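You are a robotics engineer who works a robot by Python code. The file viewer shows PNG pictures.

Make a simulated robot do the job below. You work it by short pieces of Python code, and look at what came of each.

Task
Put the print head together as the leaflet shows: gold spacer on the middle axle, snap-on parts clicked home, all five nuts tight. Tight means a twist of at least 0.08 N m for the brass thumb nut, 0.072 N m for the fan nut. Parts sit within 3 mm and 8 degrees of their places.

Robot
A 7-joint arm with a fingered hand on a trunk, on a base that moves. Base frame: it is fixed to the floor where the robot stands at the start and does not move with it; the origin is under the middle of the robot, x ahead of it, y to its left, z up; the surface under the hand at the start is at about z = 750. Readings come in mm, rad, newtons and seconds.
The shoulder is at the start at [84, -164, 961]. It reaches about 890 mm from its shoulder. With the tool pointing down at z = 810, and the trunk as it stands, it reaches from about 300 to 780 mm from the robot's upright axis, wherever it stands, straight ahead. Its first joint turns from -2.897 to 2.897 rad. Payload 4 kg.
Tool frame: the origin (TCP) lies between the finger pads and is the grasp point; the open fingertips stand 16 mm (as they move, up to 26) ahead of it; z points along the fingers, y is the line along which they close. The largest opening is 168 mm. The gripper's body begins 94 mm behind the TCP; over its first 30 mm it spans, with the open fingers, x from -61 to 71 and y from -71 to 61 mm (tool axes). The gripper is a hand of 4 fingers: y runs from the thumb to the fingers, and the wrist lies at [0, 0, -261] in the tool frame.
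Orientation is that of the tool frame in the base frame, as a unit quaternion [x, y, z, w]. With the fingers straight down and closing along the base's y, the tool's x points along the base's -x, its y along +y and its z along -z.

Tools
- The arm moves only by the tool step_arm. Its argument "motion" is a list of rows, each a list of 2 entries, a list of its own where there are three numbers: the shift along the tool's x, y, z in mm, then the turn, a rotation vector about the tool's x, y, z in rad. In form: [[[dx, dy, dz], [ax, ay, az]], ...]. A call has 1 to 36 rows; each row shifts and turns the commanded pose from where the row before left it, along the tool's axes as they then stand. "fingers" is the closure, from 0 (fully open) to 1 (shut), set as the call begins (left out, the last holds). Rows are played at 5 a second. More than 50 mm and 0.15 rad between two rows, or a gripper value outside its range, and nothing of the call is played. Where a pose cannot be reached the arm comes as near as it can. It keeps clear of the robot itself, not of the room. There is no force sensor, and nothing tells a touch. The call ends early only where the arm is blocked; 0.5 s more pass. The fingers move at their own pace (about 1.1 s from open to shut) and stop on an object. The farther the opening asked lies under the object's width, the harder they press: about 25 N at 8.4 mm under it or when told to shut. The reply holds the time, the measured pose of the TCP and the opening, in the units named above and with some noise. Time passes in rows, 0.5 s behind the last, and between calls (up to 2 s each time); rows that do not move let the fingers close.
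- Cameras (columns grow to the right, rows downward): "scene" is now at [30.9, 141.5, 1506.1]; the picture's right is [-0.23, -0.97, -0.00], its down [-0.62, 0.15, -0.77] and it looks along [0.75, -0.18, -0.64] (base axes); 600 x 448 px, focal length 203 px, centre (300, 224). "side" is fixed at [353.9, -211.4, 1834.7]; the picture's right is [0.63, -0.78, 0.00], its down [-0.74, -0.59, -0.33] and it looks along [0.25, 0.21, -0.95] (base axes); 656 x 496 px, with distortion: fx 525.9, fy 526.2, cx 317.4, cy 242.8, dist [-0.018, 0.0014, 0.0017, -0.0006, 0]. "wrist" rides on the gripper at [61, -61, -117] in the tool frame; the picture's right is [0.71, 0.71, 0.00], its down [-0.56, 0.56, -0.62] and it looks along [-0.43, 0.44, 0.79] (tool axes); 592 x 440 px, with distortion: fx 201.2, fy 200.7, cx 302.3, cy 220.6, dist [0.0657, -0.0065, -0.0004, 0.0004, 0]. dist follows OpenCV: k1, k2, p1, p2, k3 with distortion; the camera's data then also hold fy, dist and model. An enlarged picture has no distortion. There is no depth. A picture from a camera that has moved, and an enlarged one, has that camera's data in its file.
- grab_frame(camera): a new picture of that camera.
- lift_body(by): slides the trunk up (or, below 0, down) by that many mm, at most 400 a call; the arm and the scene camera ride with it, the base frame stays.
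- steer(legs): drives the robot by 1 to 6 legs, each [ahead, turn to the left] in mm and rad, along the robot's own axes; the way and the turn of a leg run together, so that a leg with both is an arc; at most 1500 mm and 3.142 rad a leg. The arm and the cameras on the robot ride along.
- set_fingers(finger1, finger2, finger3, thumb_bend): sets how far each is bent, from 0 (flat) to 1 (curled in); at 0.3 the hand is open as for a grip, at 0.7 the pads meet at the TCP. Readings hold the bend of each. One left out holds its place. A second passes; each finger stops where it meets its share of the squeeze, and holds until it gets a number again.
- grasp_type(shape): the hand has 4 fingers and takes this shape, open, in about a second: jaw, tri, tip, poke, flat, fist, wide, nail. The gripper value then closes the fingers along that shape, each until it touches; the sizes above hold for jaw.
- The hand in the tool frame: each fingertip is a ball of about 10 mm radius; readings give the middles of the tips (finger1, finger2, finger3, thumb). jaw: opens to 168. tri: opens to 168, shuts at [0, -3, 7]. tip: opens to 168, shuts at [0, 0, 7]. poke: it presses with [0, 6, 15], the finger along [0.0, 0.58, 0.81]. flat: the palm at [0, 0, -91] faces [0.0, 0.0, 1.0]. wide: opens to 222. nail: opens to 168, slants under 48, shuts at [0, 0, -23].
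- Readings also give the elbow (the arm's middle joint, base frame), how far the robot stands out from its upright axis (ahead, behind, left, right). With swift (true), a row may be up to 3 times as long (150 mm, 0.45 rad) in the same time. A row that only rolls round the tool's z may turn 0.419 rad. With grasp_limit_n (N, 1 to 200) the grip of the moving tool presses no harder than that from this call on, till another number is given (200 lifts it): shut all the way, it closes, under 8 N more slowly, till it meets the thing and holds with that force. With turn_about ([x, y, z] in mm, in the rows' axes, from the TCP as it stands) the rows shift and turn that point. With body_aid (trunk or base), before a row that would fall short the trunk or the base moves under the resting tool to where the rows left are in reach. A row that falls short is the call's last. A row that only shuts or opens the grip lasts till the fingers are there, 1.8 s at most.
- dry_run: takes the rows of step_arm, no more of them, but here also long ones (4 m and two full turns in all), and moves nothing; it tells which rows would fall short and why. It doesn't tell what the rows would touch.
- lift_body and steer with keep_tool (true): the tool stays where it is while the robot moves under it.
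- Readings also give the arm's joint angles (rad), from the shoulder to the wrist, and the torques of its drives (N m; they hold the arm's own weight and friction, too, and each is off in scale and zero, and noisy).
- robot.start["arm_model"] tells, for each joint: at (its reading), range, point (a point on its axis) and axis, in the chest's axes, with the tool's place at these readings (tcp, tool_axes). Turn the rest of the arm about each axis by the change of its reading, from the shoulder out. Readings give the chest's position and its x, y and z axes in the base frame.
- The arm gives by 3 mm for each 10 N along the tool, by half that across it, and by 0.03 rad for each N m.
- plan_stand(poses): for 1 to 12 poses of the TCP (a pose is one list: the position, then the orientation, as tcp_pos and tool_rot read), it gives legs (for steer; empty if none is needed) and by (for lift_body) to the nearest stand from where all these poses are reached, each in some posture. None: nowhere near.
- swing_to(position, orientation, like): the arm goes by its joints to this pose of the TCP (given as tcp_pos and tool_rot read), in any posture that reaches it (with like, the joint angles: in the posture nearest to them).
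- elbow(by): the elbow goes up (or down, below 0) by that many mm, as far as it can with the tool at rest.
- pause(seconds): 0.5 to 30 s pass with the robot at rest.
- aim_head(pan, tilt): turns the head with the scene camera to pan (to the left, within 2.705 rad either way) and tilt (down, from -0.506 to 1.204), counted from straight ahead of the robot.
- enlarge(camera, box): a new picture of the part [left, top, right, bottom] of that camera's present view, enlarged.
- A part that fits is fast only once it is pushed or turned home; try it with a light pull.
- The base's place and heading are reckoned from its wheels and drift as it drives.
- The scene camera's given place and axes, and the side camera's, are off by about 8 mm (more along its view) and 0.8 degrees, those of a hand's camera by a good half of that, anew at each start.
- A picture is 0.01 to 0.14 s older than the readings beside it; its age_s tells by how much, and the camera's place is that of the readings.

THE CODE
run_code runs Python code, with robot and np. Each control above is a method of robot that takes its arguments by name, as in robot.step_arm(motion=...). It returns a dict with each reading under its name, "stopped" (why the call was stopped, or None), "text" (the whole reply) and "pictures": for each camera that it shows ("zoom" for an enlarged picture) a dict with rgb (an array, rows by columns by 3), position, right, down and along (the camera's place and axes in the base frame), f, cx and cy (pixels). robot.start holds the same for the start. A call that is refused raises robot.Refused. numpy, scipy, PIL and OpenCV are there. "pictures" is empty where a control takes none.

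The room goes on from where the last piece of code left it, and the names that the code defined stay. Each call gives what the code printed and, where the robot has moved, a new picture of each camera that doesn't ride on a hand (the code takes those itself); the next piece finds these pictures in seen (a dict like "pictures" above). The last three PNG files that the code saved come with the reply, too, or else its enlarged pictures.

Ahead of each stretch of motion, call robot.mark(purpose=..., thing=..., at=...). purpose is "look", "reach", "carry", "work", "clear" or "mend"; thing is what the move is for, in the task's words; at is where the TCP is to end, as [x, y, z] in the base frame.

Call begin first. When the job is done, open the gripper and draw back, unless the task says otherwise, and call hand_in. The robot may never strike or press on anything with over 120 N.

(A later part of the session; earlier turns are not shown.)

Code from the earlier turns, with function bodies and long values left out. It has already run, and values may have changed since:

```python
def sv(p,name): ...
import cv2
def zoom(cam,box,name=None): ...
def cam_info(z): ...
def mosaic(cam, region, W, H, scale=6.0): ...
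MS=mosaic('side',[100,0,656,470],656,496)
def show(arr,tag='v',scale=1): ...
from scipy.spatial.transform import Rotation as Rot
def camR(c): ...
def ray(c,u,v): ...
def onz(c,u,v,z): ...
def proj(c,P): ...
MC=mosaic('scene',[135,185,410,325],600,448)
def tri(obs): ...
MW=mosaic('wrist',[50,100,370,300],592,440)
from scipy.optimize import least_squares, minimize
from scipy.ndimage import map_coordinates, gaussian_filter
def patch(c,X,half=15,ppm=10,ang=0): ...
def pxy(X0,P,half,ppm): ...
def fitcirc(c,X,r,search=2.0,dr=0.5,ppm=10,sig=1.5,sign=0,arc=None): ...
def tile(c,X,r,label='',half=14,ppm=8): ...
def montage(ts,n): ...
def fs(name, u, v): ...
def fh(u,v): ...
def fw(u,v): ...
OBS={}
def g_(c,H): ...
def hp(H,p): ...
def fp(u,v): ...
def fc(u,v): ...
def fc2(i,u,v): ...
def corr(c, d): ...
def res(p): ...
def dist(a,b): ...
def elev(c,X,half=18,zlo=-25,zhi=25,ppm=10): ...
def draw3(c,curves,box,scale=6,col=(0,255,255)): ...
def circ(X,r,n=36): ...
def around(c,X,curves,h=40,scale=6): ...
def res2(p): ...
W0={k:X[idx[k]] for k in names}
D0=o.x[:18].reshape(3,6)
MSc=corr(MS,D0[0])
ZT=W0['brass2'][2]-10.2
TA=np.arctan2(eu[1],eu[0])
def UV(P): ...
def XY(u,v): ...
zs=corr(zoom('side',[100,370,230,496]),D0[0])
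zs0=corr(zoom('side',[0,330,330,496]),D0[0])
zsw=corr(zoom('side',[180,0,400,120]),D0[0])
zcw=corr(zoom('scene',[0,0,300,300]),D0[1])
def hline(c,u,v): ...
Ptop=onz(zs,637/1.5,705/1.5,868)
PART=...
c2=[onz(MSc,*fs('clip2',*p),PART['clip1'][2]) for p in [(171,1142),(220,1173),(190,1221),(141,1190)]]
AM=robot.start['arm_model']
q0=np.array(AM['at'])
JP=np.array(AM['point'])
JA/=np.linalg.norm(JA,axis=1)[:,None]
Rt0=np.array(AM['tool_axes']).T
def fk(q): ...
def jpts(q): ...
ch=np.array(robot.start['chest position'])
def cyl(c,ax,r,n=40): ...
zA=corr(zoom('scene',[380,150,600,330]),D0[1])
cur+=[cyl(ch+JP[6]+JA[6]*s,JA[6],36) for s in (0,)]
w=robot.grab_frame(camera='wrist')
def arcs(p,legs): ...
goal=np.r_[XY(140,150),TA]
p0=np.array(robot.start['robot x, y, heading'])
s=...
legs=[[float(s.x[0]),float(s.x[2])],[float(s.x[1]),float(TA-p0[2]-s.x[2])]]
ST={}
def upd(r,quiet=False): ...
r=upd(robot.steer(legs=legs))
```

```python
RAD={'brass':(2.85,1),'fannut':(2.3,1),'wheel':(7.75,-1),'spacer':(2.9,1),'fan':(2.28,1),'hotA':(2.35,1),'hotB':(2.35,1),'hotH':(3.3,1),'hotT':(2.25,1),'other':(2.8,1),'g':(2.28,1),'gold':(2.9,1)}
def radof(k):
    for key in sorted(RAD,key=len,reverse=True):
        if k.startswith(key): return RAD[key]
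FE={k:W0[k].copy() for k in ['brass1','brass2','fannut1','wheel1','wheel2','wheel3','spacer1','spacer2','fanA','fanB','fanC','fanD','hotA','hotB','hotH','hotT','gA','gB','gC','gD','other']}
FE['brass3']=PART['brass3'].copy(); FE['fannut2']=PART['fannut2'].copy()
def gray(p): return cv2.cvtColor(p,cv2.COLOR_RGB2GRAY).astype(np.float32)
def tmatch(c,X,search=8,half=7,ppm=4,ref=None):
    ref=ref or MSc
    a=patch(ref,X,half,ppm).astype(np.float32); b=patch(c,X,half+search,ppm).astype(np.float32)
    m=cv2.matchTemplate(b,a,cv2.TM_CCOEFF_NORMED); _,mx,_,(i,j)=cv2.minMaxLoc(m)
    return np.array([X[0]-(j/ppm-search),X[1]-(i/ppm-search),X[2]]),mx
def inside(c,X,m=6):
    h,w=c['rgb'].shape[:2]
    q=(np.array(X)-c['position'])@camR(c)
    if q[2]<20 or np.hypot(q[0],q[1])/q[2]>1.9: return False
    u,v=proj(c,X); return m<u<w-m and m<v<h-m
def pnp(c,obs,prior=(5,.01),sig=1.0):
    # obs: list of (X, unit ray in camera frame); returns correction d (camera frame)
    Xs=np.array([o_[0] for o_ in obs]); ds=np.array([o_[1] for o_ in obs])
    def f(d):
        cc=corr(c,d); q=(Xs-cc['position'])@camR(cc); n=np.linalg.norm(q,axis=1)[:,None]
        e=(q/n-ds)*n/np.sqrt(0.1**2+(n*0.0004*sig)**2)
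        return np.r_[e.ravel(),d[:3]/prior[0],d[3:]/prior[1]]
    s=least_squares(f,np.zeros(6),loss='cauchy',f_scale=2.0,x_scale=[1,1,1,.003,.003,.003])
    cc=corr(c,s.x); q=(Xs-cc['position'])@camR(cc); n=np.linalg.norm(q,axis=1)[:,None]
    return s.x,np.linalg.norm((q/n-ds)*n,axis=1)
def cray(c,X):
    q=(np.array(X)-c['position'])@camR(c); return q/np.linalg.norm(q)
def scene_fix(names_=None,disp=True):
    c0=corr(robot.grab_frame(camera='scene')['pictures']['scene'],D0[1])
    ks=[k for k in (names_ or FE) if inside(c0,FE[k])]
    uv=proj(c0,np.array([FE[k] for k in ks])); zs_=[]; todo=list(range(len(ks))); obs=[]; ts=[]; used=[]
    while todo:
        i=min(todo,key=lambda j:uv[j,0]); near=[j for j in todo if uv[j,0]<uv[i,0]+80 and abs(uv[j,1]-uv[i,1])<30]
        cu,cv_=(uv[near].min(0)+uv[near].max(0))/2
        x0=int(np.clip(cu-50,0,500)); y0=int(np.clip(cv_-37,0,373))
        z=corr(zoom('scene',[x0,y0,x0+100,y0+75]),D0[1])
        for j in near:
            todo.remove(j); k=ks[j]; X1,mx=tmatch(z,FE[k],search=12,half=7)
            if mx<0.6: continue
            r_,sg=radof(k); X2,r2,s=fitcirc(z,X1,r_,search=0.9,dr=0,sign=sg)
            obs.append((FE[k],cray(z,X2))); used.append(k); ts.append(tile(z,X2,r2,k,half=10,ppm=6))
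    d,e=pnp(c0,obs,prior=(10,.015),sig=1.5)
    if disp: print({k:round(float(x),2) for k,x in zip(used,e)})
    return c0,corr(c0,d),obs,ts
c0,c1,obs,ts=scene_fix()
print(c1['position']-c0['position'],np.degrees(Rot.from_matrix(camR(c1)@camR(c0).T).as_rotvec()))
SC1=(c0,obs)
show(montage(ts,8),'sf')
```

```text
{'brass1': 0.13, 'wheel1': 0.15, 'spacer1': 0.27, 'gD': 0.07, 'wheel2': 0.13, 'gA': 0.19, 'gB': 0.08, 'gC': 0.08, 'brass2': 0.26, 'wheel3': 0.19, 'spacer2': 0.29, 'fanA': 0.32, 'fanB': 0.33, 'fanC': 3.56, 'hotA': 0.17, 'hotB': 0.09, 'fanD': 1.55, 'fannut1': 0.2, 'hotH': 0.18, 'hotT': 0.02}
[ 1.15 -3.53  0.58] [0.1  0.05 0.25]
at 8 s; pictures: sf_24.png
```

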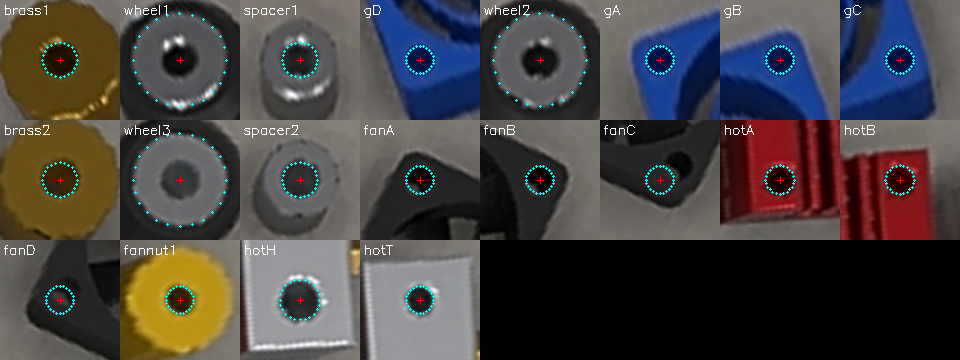

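```python
from scipy.spatial.transform import Slerp
from scipy.interpolate import CubicSpline
def Rz(a): return Rot.from_rotvec([0,0,a]).as_matrix()
DR={'R':np.eye(3),'t':np.zeros(3)}
def set_drift(c0,c1):
    a=Rot.from_matrix(camR(c1)@camR(c0).T).as_rotvec()[2]; DR['R']=Rz(a)
    P=np.array([600,150,770.]); Pw=camR(c1)@camR(c0).T@(P-c0['position'])+c1['position']
    t=Pw-DR['R']@P; t[2]=0; DR['t']=t; print('drift',np.degrees(a),Pw-P)
set_drift(c0,c1)
def toW(p): return DR['R']@np.array(p,float)+DR['t']
def toB(p): return DR['R'].T@(np.array(p,float)-DR['t'])
def camW(c):
    o_=dict(c); o_['position']=toW(c['position'])
    for k in ('right','down','along'): o_[k]=DR['R']@np.array(c[k])
    return o_
def readpose(): return toW(ST['tcp_pos']), DR['R']@Rot.from_quat(ST['tool_rot']).as_matrix()
def Rdown(yawdeg):
    a=np.radians(yawdeg); y=np.array([np.cos(a),np.sin(a),0]); z=np.array([0,0,-1.]); return np.c_[np.cross(y,z),y,z]
def yawof(R): return np.degrees(np.arctan2(R[1,1],R[0,1]))
CMD={}; CMD['p'],CMD['R']=readpose(); CMD['R']=Rdown(yawof(CMD['R']))
def rows_from(poses):
    p,R=CMD['p'],CMD['R']; rows=[]
    for p2,R2 in poses:
        rows.append([(R.T@(p2-p)).round(3).tolist(),Rot.from_matrix(R.T@R2).as_rotvec().round(5).tolist()]); p,R=p2,R2
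    return rows
def path(wps,vmax=42,amax=0.13,acc=14,blend=50,vend=None):
    # wps: list of (pos,yaw deg); corners rounded; yaw unwrapped from the present one
    y0=yawof(CMD['R']); pts=[np.r_[CMD['p'],y0]]
    for p,y in wps:
        y=pts[-1][3] if y is None else pts[-1][3]+((y-pts[-1][3]+180)%360-180 if abs(y)<1000 else y-np.sign(y)*10000)
        pts.append(np.r_[p,y])
    wt=np.array([1,1,1,vmax/np.degrees(amax)]); pts=np.array(pts)
    def ln(d): d=d*wt; return np.maximum(np.linalg.norm(d[...,:3],axis=-1),np.abs(d[...,3]))
    D=[pts[0]]
    for i in range(1,len(pts)-1):
        a,b=pts[i-1]-pts[i],pts[i+1]-pts[i]
        A=pts[i]+a*min(0.5,blend/max(np.linalg.norm(a[:3]),1e-6)); B=pts[i]+b*min(0.5,blend/max(np.linalg.norm(b[:3]),1e-6))
        for t in np.linspace(0,1,12): D.append((1-t)**2*A+2*t*(1-t)*pts[i]+t*t*B)
    D.append(pts[-1]); D=np.array(D); s=np.r_[0,np.cumsum(ln(np.diff(D,axis=0))+1e-9)]; S=s[-1]
    n=1
    while True:
        k=np.arange(n); v=np.minimum(vmax,np.minimum(acc*(k+1),(vend or acc*0.7)+acc*(n-1-k)*0.8))
        if v.sum()>=S-1e-6: break
        n+=1
    ss=np.cumsum(v)*S/v.sum(); Q=np.stack([np.interp(ss,s,D[:,j]) for j in range(4)],1)
    return [(q[:3],Rdown(q[3])) for q in Q]
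def play(poses,dry=False,**kw):
    r=None
    for i in range(0,len(poses),36):
        ps=poses[i:i+36]; rows=rows_from(ps)
        if dry: print(robot.dry_run(motion=rows)['text']); return
        r=upd(robot.step_arm(motion=rows,**kw))
        if r['stopped']: print(r['text']); CMD['p'],CMD['R']=readpose(); raise RuntimeError('stopped: '+str(r['stopped']))
        CMD['p'],CMD['R']=ps[-1][0].copy(),ps[-1][1].copy()
    return r
def stat():
    p,R=readpose(); print('t',ST['time_s'],'read-cmd',p-CMD['p'],np.degrees(Rot.from_matrix(R@CMD['R'].T).as_rotvec()),'cmd',CMD['p'],round(yawof(CMD['R']),1),'w',ST['grip_width'],'tips',ST['fingertips'][1],ST['fingertips'][3],'\n q',ST['joint angles'],'tau',ST['joint torques'],'chest z',ST['chest position'][2])
def go(wps,dry=False,vmax=42,acc=14,blend=50,vend=None,amax=0.13,**kw):
    r=play(path(wps,vmax=vmax,acc=acc,blend=blend,vend=vend,amax=amax),dry=dry,**kw)
    if not dry: stat()
    return r
c=PART['clip1']
wp=[(np.r_[XY(480,80),1040],25),(np.r_[c[:2],900],-4.4),(np.r_[c[:2],860],-4.4)]
go(wp,dry=True)
r=upd(robot.grasp_type(shape='nail')); print(r['text'])
r=go(wp,fingers=0.78); print(r['text'])
w=robot.grab_frame(camera='wrist')['pictures']['wrist']; show(w['rgb'],'w',2)
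```

```text
drift 0.2520447133124746 [ 0.73 -0.64  0.18]
every row is in reach
fingertips at the last pose, as now bent (base frame): [[523.0, 213.0, 853.0], [608.0, 113.0, 853.0], [507.0, 28.0, 853.0], [422.0, 128.0, 853.0]]
time_s: 8.7
tcp_pos: [345.7, -256.0, 1133.8]
tool_rot: [0.162, 0.987, 0.0, 0.001]
grip_width: 168.1
shape: nail
bend: [0.09, 0.3, 0.09, 0.3]
fingertips: [[119.9, -0.3, -9.9], [0.2, 93.0, 6.9], [-120.0, 0.3, -10.2], [-0.6, -93.1, 6.8]]
joint angles: [1.429, -0.709, -0.37, 1.941, -0.555, 1.571, -1.737]
joint torques: [-0.49, -0.12, -3.45, -5.88, 0.03, 0.0, 0.01]
elbow: [176.8, -39.7, 1357.4]
trunk travel left (down, up): [-585.0, 5.0]
robot x, y, heading: [182.4, 93.6, -0.328]
stands out: [403.0, 261.0, 267.0, 381.0]
chest position: [178.7, 91.2, 1101.3]
chest axes: [[0.9469, -0.3215, 0.0], [0.3215, 0.9469, 0.0001], [0.0, -0.0001, 1.0]]
head pan, tilt: [-0.232, 0.688]
STOPPED: stopped in row 4: the arm was blocked (arm near the robot's body); the commanded pose is now the measured one
time_s: 10.6
tcp_pos: [374.5, -217.8, 1115.9]
tool_rot: [0.246, 0.969, 0.0, 0.0]
grip_width: 93.6
shape: nail
bend: [0.04, 0.47, 0.04, 0.49]
fingertips: [[123.8, -0.4, -13.1], [-0.4, 58.8, 7.2], [-124.5, -0.7, -12.7], [0.7, -53.8, 6.9]]
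joint angles: [1.375, -1.016, -0.459, 2.068, -0.037, 1.531, -1.723]
joint torques: [-0.21, 0.03, -2.56, -5.76, 0.13, 0.03, -0.02]
elbow: [151.4, -37.2, 1353.1]
joints allow a turn about the tool's z of: [3.142, -1.396]
trunk travel left (down, up): [-585.0, 5.0]
robot x, y, heading: [182.3, 93.6, -0.328]
stands out: [422.0, 261.0, 267.0, 323.0]
chest position: [180.0, 91.9, 1101.4]
chest axes: [[0.9469, -0.3215, -0.0005], [0.3215, 0.9469, -0.0004], [0.0006, 0.0002, 1.0]]
head pan, tilt: [-0.232, 0.688]
stopped in row 4: the arm was blocked (arm near the robot's body); the commanded pose is now the measured one
Traceback (most recent call last):
  File "code22", line 67, in <module>
    r=go(wp,fingers=0.78); print(r['text'])
  File "code22", line 60, in go
    r=play(path(wps,vmax=vmax,acc=acc,blend=blend,vend=vend,amax=amax),dry=dry,**kw)
  File "code22", line 54, in play
    if r['stopped']: print(r['text']); CMD['p'],CMD['R']=readpose(); raise RuntimeError('stopped: '+str(r['stopped']))
                                                                     ^^^^^^^^^^^^^^^^^^^^^^^^^^^^^^^^^^^^^^^^^^^^^^^^^
RuntimeError: stopped: stopped in row 4: the arm was blocked (arm near the robot's body); the commanded pose is now the measured one
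at 11 s; pictures: scene, side
```

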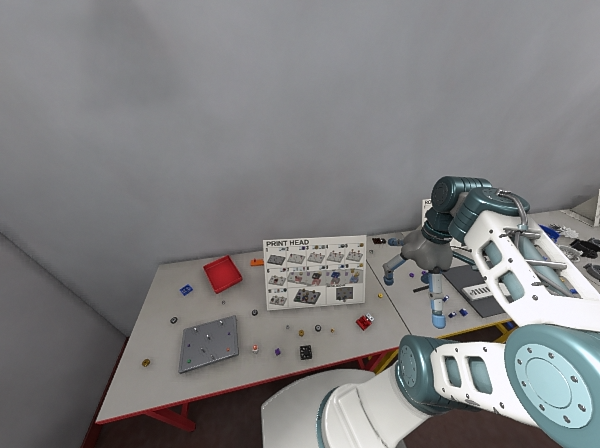

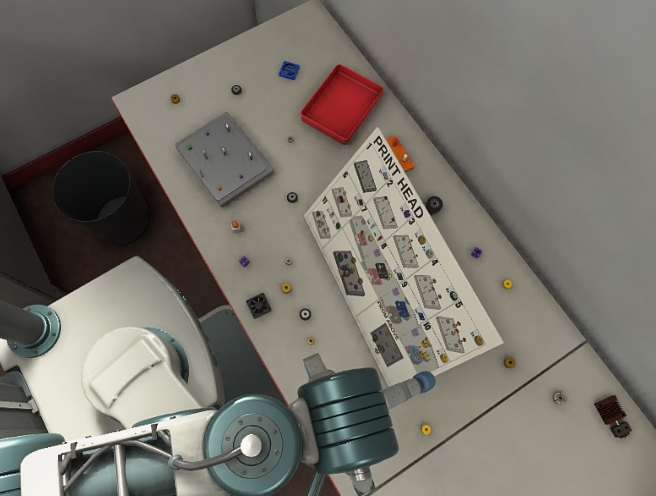

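```python
CMD['p'],CMD['R']=readpose(); print(UV(CMD['p']),yawof(CMD['R']))
wp=[(np.r_[XY(515,-40),1100],35),(np.r_[XY(520,170),1010],0),(np.r_[c[:2],900],-4.4),(np.r_[c[:2],860],-4.4)]
go(wp,dry=True,blend=80)
r=go(wp,blend=80,fingers=0.78); print(r['text'])
w=robot.grab_frame(camera='wrist')['pictures']['wrist']; show(w['rgb'],'w',2)
```

```text
[428.32 -81.89] 61.76255976724137
every row is in reach
fingertips at the last pose, as now bent (base frame): [[524.0, 243.0, 873.0], [545.0, 117.0, 881.0], [504.0, -4.0, 873.0], [485.0, 122.0, 883.0]]
t 15.4 read-cmd [-3.74 -4.66  0.2 ] [-0.25 -0.07  0.03] cmd [515.12 119.33 860.  ] -4.4 w 36.4 tips [0.2, 27.6, -23.9] [0.0, -28.7, -23.0] 
 q [0.737, -1.836, 0.232, 2.374, 0.002, 0.541, 0.852] tau [-1.31, -0.19, -8.02, -3.99, -0.06, -0.2, -0.01] chest z 1100.4
time_s: 15.4
tcp_pos: [510.5, 115.7, 860.2]
tool_rot: [0.735, 0.678, -0.001, 0.002]
grip_width: 36.4
shape: nail
bend: [0.04, 0.68, 0.04, 0.45]
fingertips: [[123.8, -0.4, -13.1], [0.2, 27.6, -23.9], [-124.5, -0.7, -12.7], [0.0, -28.7, -23.0]]
joint angles: [0.737, -1.836, 0.232, 2.374, 0.002, 0.541, 0.852]
joint torques: [-1.31, -0.19, -8.02, -3.99, -0.06, -0.2, -0.01]
elbow: [385.0, -6.6, 1348.1]
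joints allow a turn about the tool's z of: [1.222, -0.873]
trunk travel left (down, up): [-585.0, 5.0]
robot x, y, heading: [182.4, 93.6, -0.328]
stands out: [402.0, 261.0, 267.0, 267.0]
chest position: [177.0, 91.3, 1100.4]
chest axes: [[0.9468, -0.3217, 0.0012], [0.3217, 0.9468, 0.0016], [-0.0017, -0.0012, 1.0]]
head pan, tilt: [-0.232, 0.688]
at 15 s; pictures: scene, side, w_25.png
```

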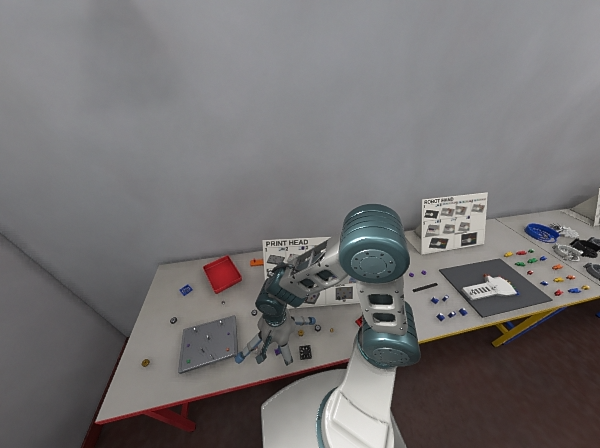

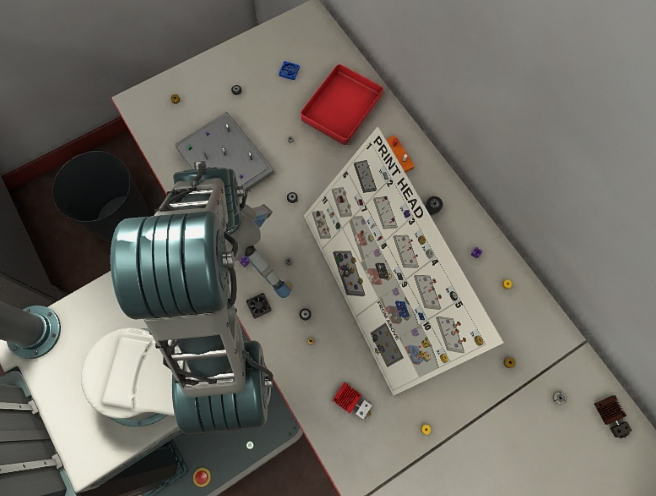

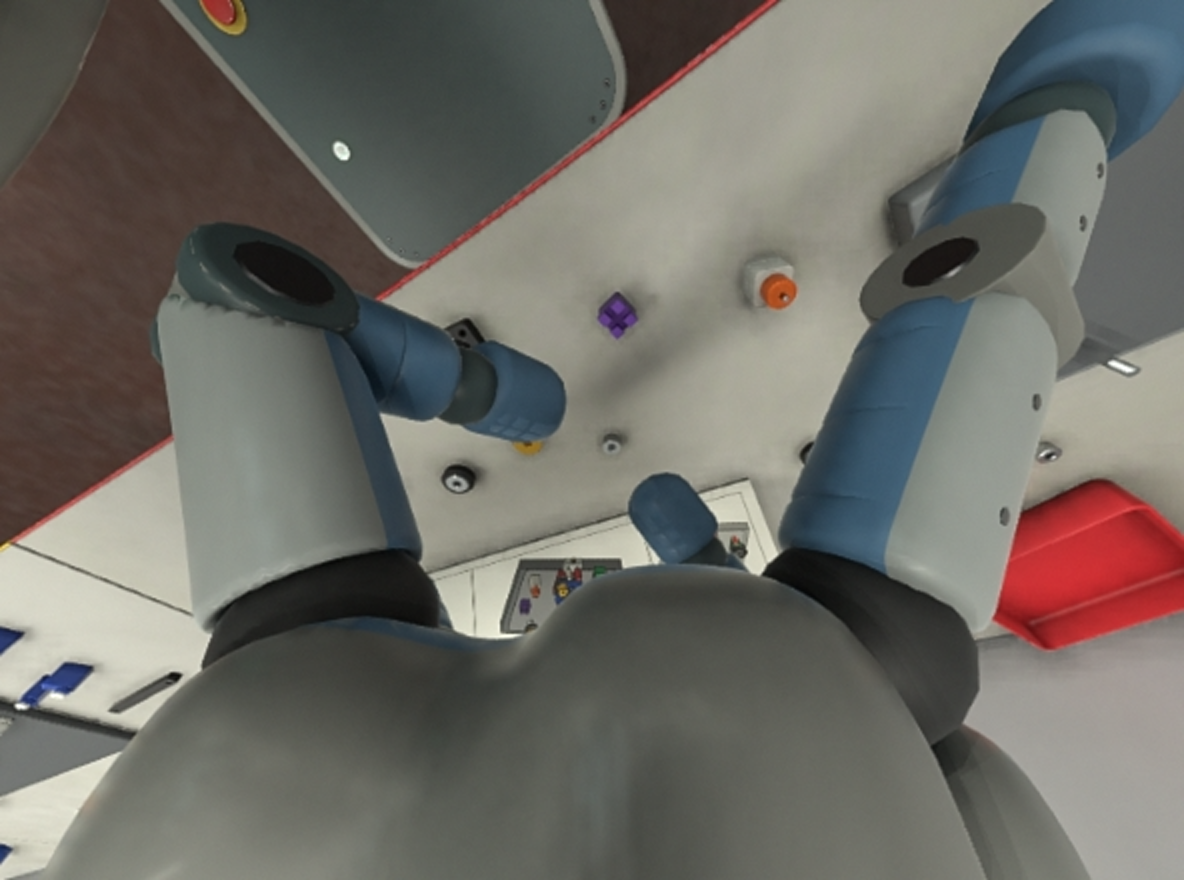

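```python
HE={'d':D0[2].copy()}
SHOTS=[]
def wzoom(box): 
    z=zoom('wrist',box); return z
def wcam(z,d=None):  # wrist picture -> camera in my world frame
    c=corr(camW(z),HE['d']); return c if d is None else corr(c,d)
def wbox(u,v,s=6):
    bw,bh=int(592/s)+1,int(440/s)+1
    x0=int(np.clip(u-bw/2,0,592-bw)); y0=int(np.clip(v-bh/2,0,440-bh)); return [x0,y0,x0+bw,y0+bh]
def fitsq(c,X,sqs,ang,search=1.5,dang=4,ppm=10,sig=1.5,chan=None):
    # sqs: list of (cx,cy,hx,hy) rectangles in the part frame, on the plane of X
    half=max(np.hypot(abs(a)+hx,abs(b)+hy) for a,b,hx,hy in sqs)+search+2
    p=patch(c,X,half,ppm).astype(np.float32)
    g=p.sum(2) if chan is None else p@np.array(chan,np.float32)
    gx=gaussian_filter(g,sig,order=(0,1)); gy=gaussian_filter(g,sig,order=(1,0))
    P=[];N=[]
    for a,b,hx,hy in sqs:
        for t in np.linspace(-.75,.75,9):
            P+=[(a+hx,b+t*hy),(a-hx,b+t*hy),(a+t*hx,b+hy),(a+t*hx,b-hy)]; N+=[(1,0),(-1,0),(0,1),(0,-1)]
    P=np.array(P);N=np.array(N,float)
    def sc(q):
        R=Rz(np.radians(q[2]))[:2,:2]; w=P@R.T+q[:2]; n=N@R.T
        x=(half-w[:,1])*ppm-.5; y=(half-w[:,0])*ppm-.5
        m=map_coordinates(gx,[y,x],order=1)*(-n[:,1])+map_coordinates(gy,[y,x],order=1)*(-n[:,0])
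        return np.mean(np.sqrt(np.abs(m)+1e-3))
    best=max((sc(np.array([a,b,t])),a,b,t) for a in np.arange(-search,search+.01,.25) for b in np.arange(-search,search+.01,.25) for t in np.arange(ang-dang,ang+dang+.01,2))
    s=minimize(lambda q:-sc(q),best[1:],method='Nelder-Mead',options=dict(xatol=.01,fatol=1e-5,initial_simplex=np.array(best[1:])+np.r_[[[0,0,0]],np.diag([.15,.15,1])]))
    return np.array([X[0]+s.x[0],X[1]+s.x[1],X[2]]),s.x[2],-s.fun
def sqpts(X,sqs,ang,n=6):
    out=[]
    for a,b,hx,hy in sqs:
        for t in np.linspace(-1,1,n): out+=[(a+hx,b+t*hy,0),(a-hx,b+t*hy,0),(a+t*hx,b+hy,0),(a+t*hx,b-hy,0)]
    return np.array(out)@Rz(np.radians(ang)).T+X
def tilep(c,X,pts,label='',half=14,ppm=8):
    t=patch(c,X,half,ppm).copy()
    for p in pxy(X,pts,half,ppm): cv2.circle(t,(int(round(p[0])),int(round(p[1]))),1,(0,255,255),-1)
    m=int(half*ppm); cv2.drawMarker(t,(m,m),(255,0,0),0,6); cv2.putText(t,label,(3,14),0,0.45,(255,255,255),1); return t
CLIP=[(a*5,b*5,2.9,2.9) for a in(-1,1) for b in (-1,1)]
w=robot.grab_frame(camera='wrist')['pictures']['wrist']; cw=wcam(w)
ts=[];obs={}
for k in ['wheel3','spacer2','spacer1']:
    z=wcam(wzoom(wbox(*proj(cw,FE[k])))); X1,mx=tmatch(z,FE[k],search=10); r_,sg=radof(k); X2,r2,s=fitcirc(z,X1,r_,search=1,dr=0.4,sign=sg)
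    print(k,X2-FE[k],mx,r2); obs[k]=cray(z,X2); ts.append(tile(z,X2,r2,k,ppm=12))
z=wcam(wzoom(wbox(*proj(cw,PART['clip1'])))); X1,mx=tmatch(z,PART['clip1'],search=10,half=10); X2,a,s=fitsq(z,X1,CLIP,-4.4); print(X2-PART['clip1'],a); obs['clip1']=cray(z,X2)
ts.append(tilep(z,X2,sqpts(X2,CLIP,a),'clip1',ppm=12))
X3,a3,s=fitsq(MSc,PART['clip1'],CLIP,-4.4); print(X3-PART['clip1'],a3); ts.append(tilep(MSc,X3,sqpts(X3,CLIP,a3),'clip1 side',ppm=12))
z=wcam(wzoom(wbox(*proj(cw,PART['probe'])))); X2,r2,s=fitcirc(z,PART['probe']+[0,0,-3],7,search=6,dr=0.5); ts.append(tile(z,X2,r2,'probe',ppm=12)); print(X2,r2)
show(montage(ts,3),'wf')
show(wzoom([200,150,400,298])['rgb'],'tips',2)
```

```text
wheel3 [-1.12  3.04  0.  ] 0.9521986246109009 7.541862177785026
spacer2 [-1.65  3.6   0.  ] 0.6370697617530823 2.9508441892756654
spacer1 [-2.26  3.9   0.  ] 0.6436245441436768 2.7507430832638065
[-1.72  3.69  0.  ] -4.282386583721043
[-0.01  0.05  0.  ] -5.147872928270516
[557.52 186.76 786.21] 6.81605045067882
at 15 s; pictures: wf_26.png, tips_27.png
```

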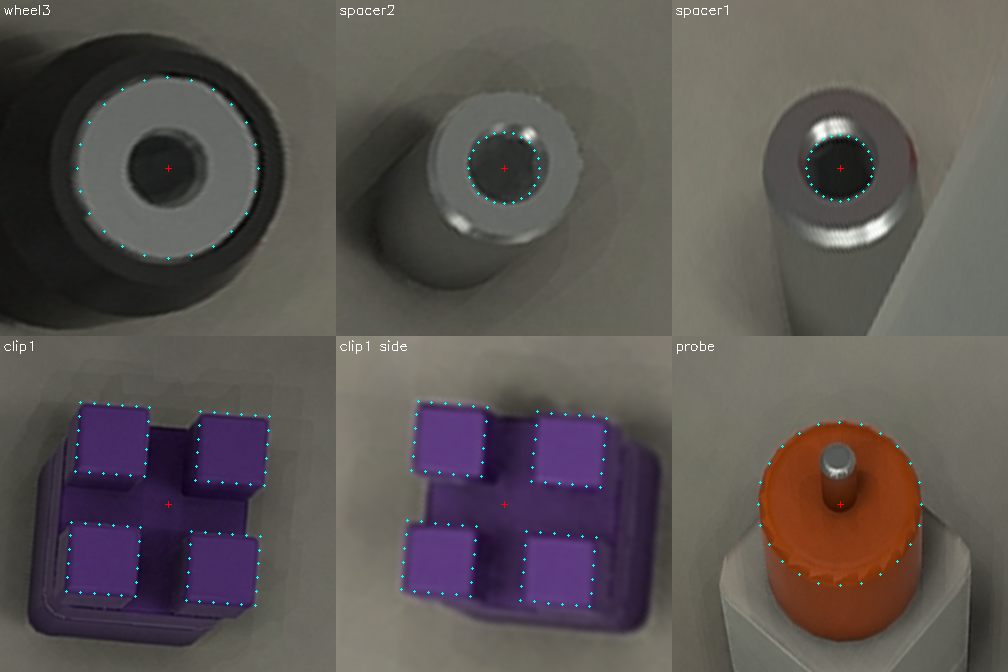

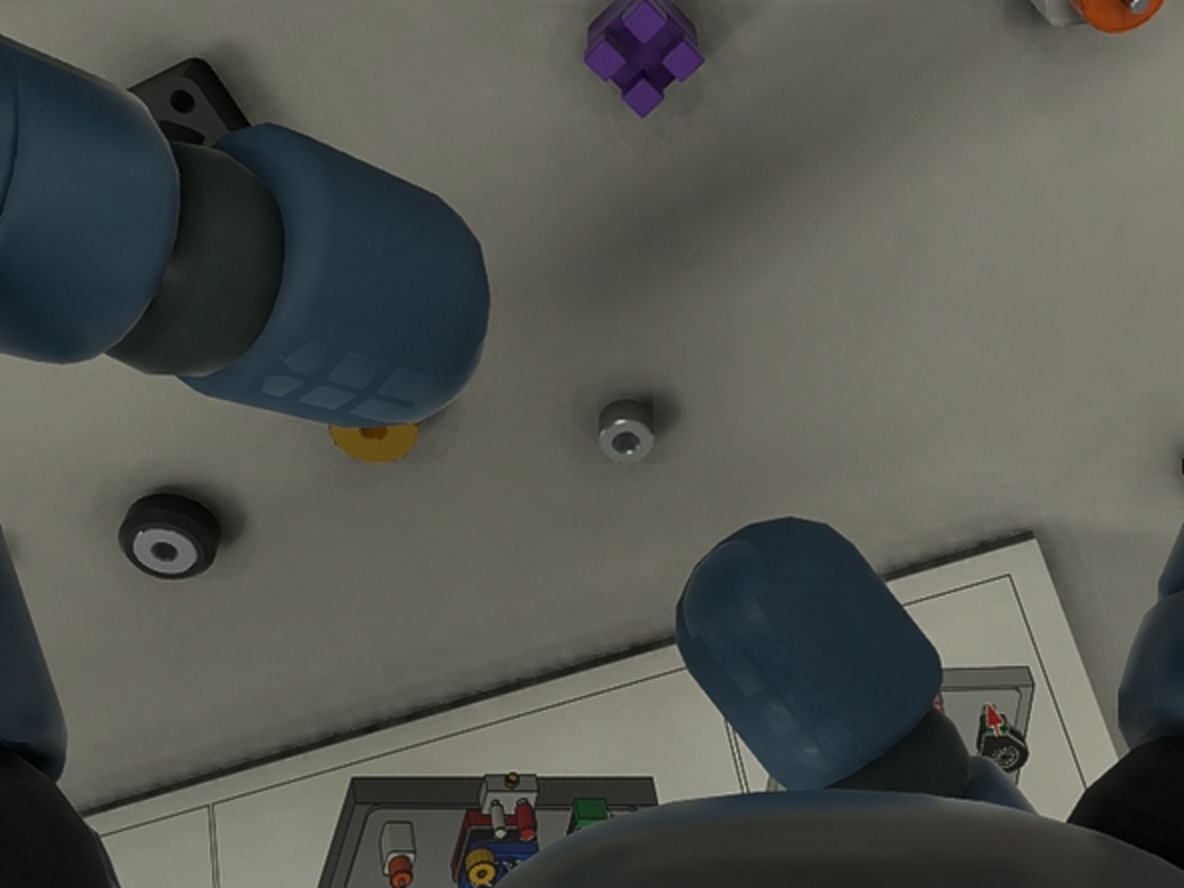

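```python
print(w['position'], np.array(ST['tcp_pos'])+Rot.from_quat(ST['tool_rot']).as_matrix()@[61,-61,-117])
Rr=Rot.from_quat(ST['tool_rot']).as_matrix(); print(Rr.T@(w['position']-ST['tcp_pos']), (Rr.T@camR(w)).T.round(4).tolist())
R0=Rot.from_quat(robot.start['tool_rot']).as_matrix(); print(R0.T@(MW['position']-robot.start['tcp_pos']), (R0.T@camR(MW)).T.round(4).tolist())
print(ST['tool_rot'],w['right'].tolist())
PT=dict(W0); PT.update({k:PART[k].copy() for k in('clip1','clip2','brass3','fannut2')})
STAND=[0]
def raw(c): return {k:(np.array(c[k]) if k!='f' else c[k]) for k in('position','right','down','along')}
o0={k:cray(MW,onz(MW,*OBS[(k,'w0')],760)) for k in W0 if (k,'w0') in OBS}
SHOTS=[dict(cam=raw(MW),stand=0,obs={k:(PT[k].copy(),v) for k,v in o0.items()},tcp=np.array(robot.start['tcp_pos']),rot=np.array(robot.start['tool_rot']))]
SHOTS.append(dict(cam=raw(w),stand=1,obs={k:(PT[k].copy(),v) for k,v in obs.items()},tcp=np.array(ST['tcp_pos']),rot=np.array(ST['tool_rot'])))
SCENES=[dict(cam=raw(MC),stand=0,obs=[(W0[k],cray(MC,onz(MC,*OBS[(k,'scene')],760))) for k in W0 if (k,'scene') in OBS and k not in('TL','TR','BL','BR')][::2])]
sc=robot.grab_frame(camera='scene')['pictures']['scene']
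SCENES.append(dict(cam=raw(corr(SC1[0],np.r_[-Rot.from_rotvec(D0[1][3:]).as_matrix().T@D0[1][:3],-D0[1][3:]])),stand=1,obs=SC1[1]))
PC=np.array([600,150,770.])
def applystand(c,s):
    R=Rot.from_rotvec(s[3:]).as_matrix(); o_=dict(c); o_['position']=R@(np.array(c['position'])-PC)+PC+s[:3]
    for k in('right','down','along'): o_[k]=R@np.array(c[k])
    return o_
def rayres(c,obs,sig=1):
    Xs=np.array([a for a,b in obs]); ds=np.array([b for a,b in obs]); q=(Xs-c['position'])@camR(c); n=np.linalg.norm(q,axis=1)[:,None]
    return ((q/n-ds)*n/np.sqrt(0.15**2+(n*0.0004*sig)**2)).ravel()
def calib(verbose=True):
    ns=max(s['stand'] for s in SHOTS+SCENES)+1; n=len(SHOTS); m=len(SCENES)
    def f(p):
        he=p[:6]; hs=p[6:12]; g=p[12:15]; st=p[15:15+3*ns].reshape(ns,3); e=p[15+3*ns:].reshape(-1,6)
        S=[np.r_[s[0],s[1],g[0],g[1],g[2],s[2]] for s in st]
        out=[he/np.r_[[2.5,2.5,4],[.005]*3],hs/np.r_[[4,4,7],[.012]*3],g/[3,.002,.002],(st/[10,10,.02]).ravel(),(e/np.r_[[.6]*3,[.0015]*3]).ravel()]
        for i,s in enumerate(SHOTS): out.append(rayres(corr(corr(applystand(s['cam'],S[s['stand']]),e[i]),he),list(s['obs'].values())))
        for i,s in enumerate(SCENES): out.append(rayres(corr(corr(applystand(s['cam'],S[s['stand']]),e[n+i]),hs),s['obs'],1.5))
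        return np.concatenate(out)
    x0=np.zeros(15+3*ns+6*(n+m)); x0[:6]=HE['d']; x0[6:12]=D0[1]
    s=least_squares(f,x0,loss='soft_l1',f_scale=2,x_scale='jac'); sd=np.sqrt(np.diag(np.linalg.inv(s.jac.T@s.jac)))
    u=[1,1,1,57.3,57.3,57.3]
    if verbose:
        print('cost',s.cost,'HE',s.x[:6]*u,'sd',sd[:6]*u); print('scene',s.x[6:12]*u,'g',s.x[12:15]*[1,57.3,57.3],sd[12:15]*[1,57.3,57.3]); print('stands',s.x[15:15+3*ns].reshape(ns,3)*[1,1,57.3])
        print('shot err',s.x[15+3*ns:].reshape(-1,6)[:n][-6:]*u)
    HE['d']=s.x[:6].copy(); HE['scene']=s.x[6:12].copy(); g=s.x[12:15]; st=s.x[15:15+3*ns].reshape(ns,3)[STAND[0]]
    DR['R']=Rot.from_rotvec([g[1],g[2],st[2]]).as_matrix(); DR['t']=PC+np.r_[st[:2],g[0]]-DR['R']@PC
    return s
STAND[0]=1; s=calib()
def ballc(c,X,r,n=40):
    d=X-c['position']; return cyl(X,d/np.linalg.norm(d),r*np.linalg.norm(d)/np.sqrt(d@d-r*r),n)
z=wcam(wzoom([200,150,400,298])); p,R=readpose()
show(draw3(z,[ballc(z,p+R@np.array(t),10) for t in (ST['fingertips'][1],ST['fingertips'][3])],[0,0,592,440],2),'tips')
```

```text
[453.9 181.6 976. ] [454.47 181.92 976.85]
[  60.64  -61.54 -116.15] [[0.7074, 0.7068, 0.0008], [-0.5588, 0.56, -0.6117], [-0.4328, 0.4324, 0.7911]]
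[  61.14  -60.9  -117.78] [[0.707, 0.7072, 0.0011], [-0.5568, 0.5575, -0.6157], [-0.4361, 0.4347, 0.788]]
[0.735, 0.678, -0.001, 0.002] [0.7615, 0.6482, -0.0026]
cost 26.285443144933197 HE [0.94 2.17 0.08 0.49 0.21 0.21] sd [1.62 1.68 2.   0.11 0.15 0.19]
scene [ 2.79 -0.68 -0.14  0.2   0.59 -1.25] g [ 2.17  0.01 -0.01] [2.19 0.09 0.07]
stands [[ 0.06 -1.98 -0.02]
 [ 0.59 -4.06  0.19]]
shot err [[ 0.07  0.12 -0.08  0.    0.   -0.02]
 [-0.02 -0.    0.08  0.03  0.02  0.04]]
at 15 s; pictures: tips_28.png
```

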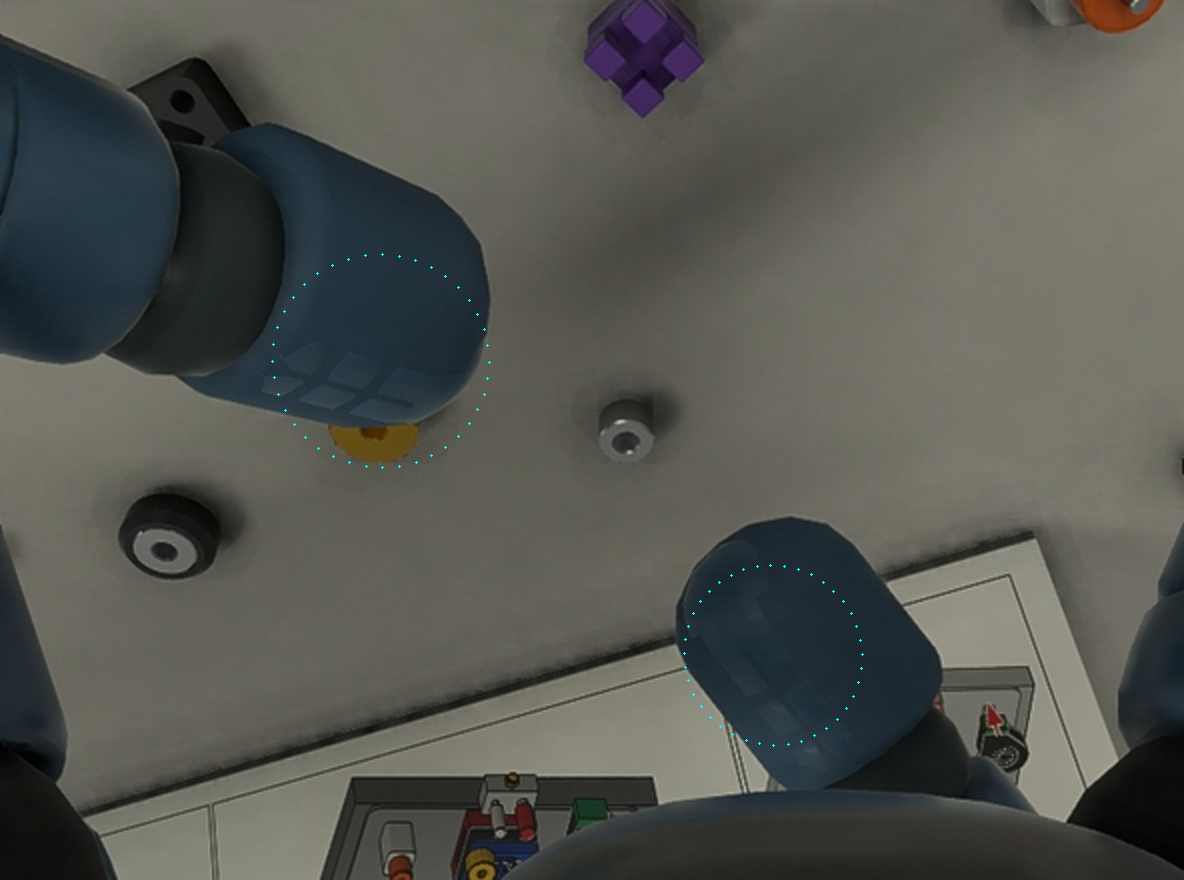

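```python
CMD['p'],CMD['R']=readpose(); print(CMD['p'],yawof(CMD['R']))
r=upd(robot.grasp_type(shape='jaw'))
r=go([(np.r_[PART['clip1'][:2],800],-4.6)],fingers=0.81,vmax=14,acc=8); print(ST['fingertips'],ST['bend'])
w=robot.grab_frame(camera='wrist')['pictures']['wrist']; show(w['rgb'],'w',2)
z=wcam(wzoom([220,140,390,266])); p,R=readpose()
show(draw3(z,[ballc(z,p+R@np.array(t),10) for t in ST['fingertips']],[0,0,592,440],2),'tips')
```

```text
[511.18 111.34 862.34] -4.433983954171429
t 18.0 read-cmd [ 2.83  4.94 -1.06] [-0.08 -0.09  0.33] cmd [515.12 119.33 800.  ] -4.6 w 57.7 tips [0.6, 41.7, 6.9] [0.1, -37.3, 6.8] 
 q [0.686, -1.805, 0.473, 2.346, 0.0, 0.323, 0.869] tau [0.14, -0.22, -9.82, -2.34, -0.04, -0.08, 0.01] chest z 1100.1
[[39.9, -0.4, 6.7], [0.6, 41.7, 6.9], [-40.3, -0.4, 6.4], [0.1, -37.3, 6.8]] [0.55, 0.54, 0.55, 0.57]
at 18 s; pictures: scene, side, w_29.png, tips_30.png
```

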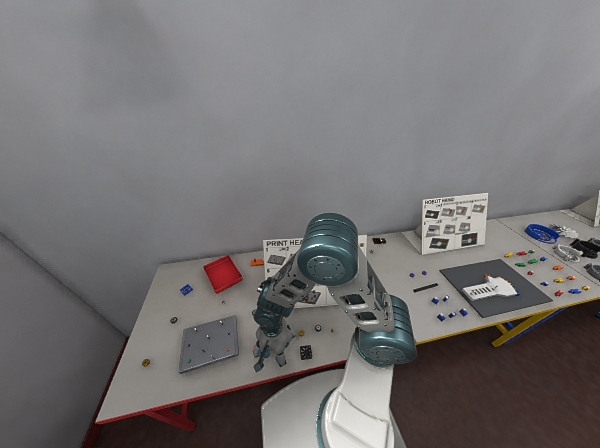

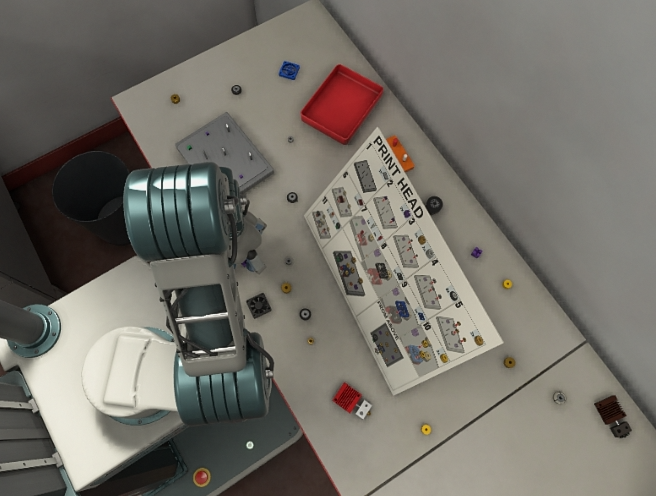

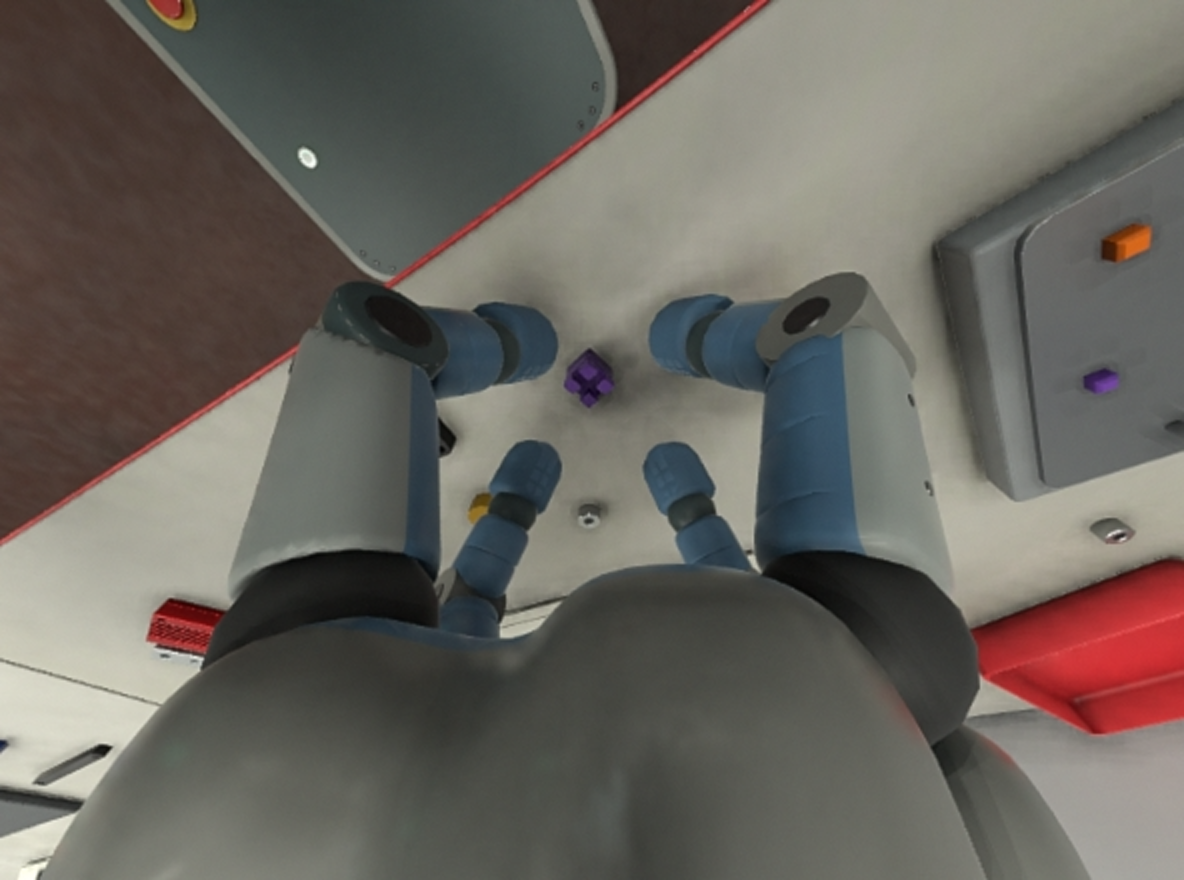

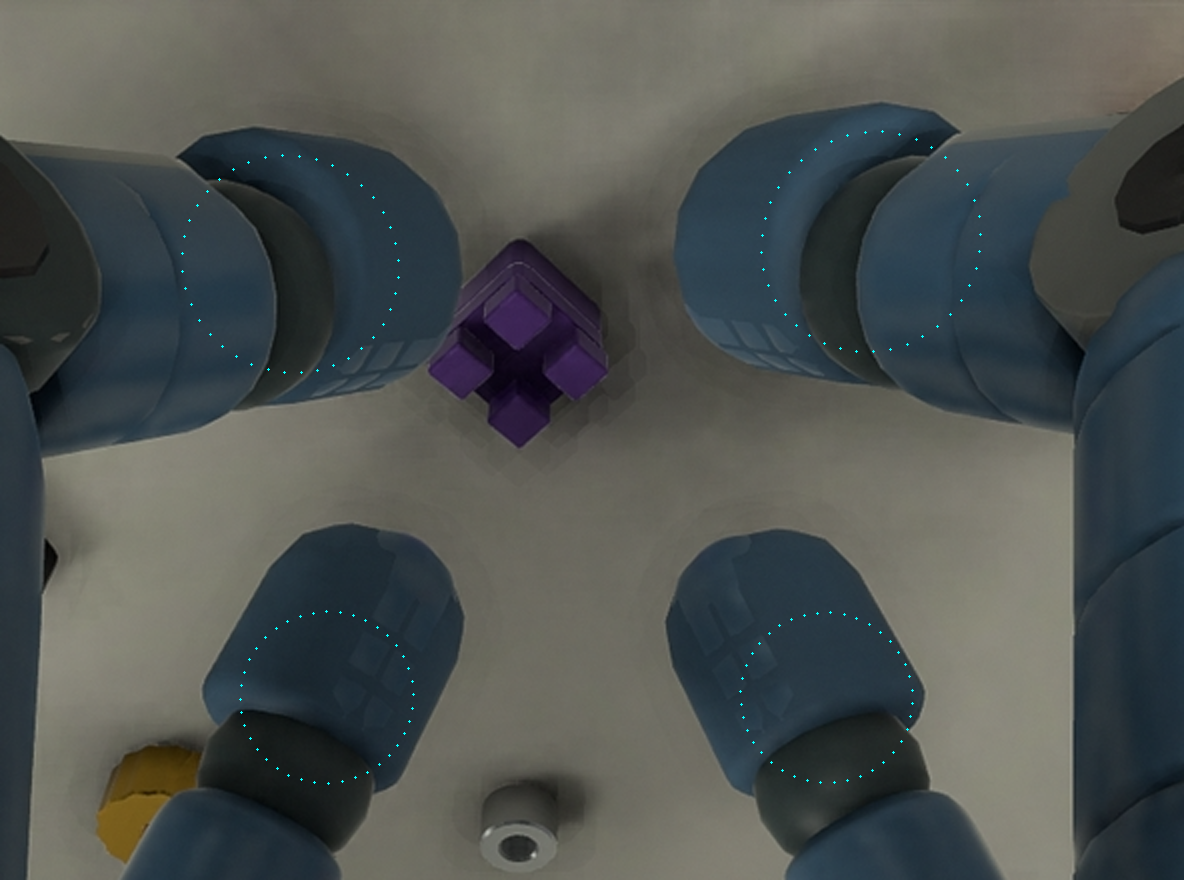

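```python
CAMT=np.array([61,-61,-117.]); 
RC=np.array([[0.7071,0.7071,0],[-0.558,0.558,-0.614],[-0.434,0.434,0.789]]).T; u_,_,vt_=np.linalg.svd(RC); RC=u_@vt_
def tool_from_cam(c):  # nominal camera -> tool
    R=camR(c)@RC.T; return np.array(c['position'])-R@CAMT,R
print(tool_from_cam(w)[0],ST['tcp_pos'])
for i in range(3):
    w2=robot.grab_frame(camera='wrist')['pictures']['wrist']; print(tool_from_cam(w2)[0],w2['age_s'])
r=upd(robot.pause(seconds=0.5)); stat(); print(ST['fingertips'],ST['bend'],ST['tcp_pos'])
w2=robot.grab_frame(camera='wrist')['pictures']['wrist']; print(tool_from_cam(w2)[0],w2['age_s'])
z=wcam(wzoom([220,140,390,266])); p,R=readpose()
show(draw3(z,[ballc(z,p+R@np.array(t),10) for t in ST['fingertips']],[0,0,592,440],2),'tips')
```

```text
[515.89 128.33 795.24] [517.3, 128.6, 796.8]
[515.88 128.24 795.23] 0.041
[515.88 128.24 795.23] 0.041
[515.88 128.24 795.23] 0.041
t 18.8 read-cmd [ 2.83  4.84 -1.06] [ 0.09 -0.1   0.17] cmd [515.12 119.33 800.  ] -4.6 w 31.2 tips [-0.4, 25.6, 7.5] [0.4, -26.0, 6.3] 
 q [0.688, -1.805, 0.473, 2.346, 0.0, 0.323, 0.869] tau [-0.18, -0.11, -9.66, -2.59, -0.01, 0.01, 0.01] chest z 1100.1
[[25.3, 0.4, 7.8], [-0.4, 25.6, 7.5], [-26.2, -0.8, 7.1], [0.4, -26.0, 6.3]] [0.62, 0.62, 0.62, 0.63] [517.3, 128.5, 796.8]
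[515.88 128.24 795.33] 0.016
at 19 s; pictures: scene, side, tips_31.png
```

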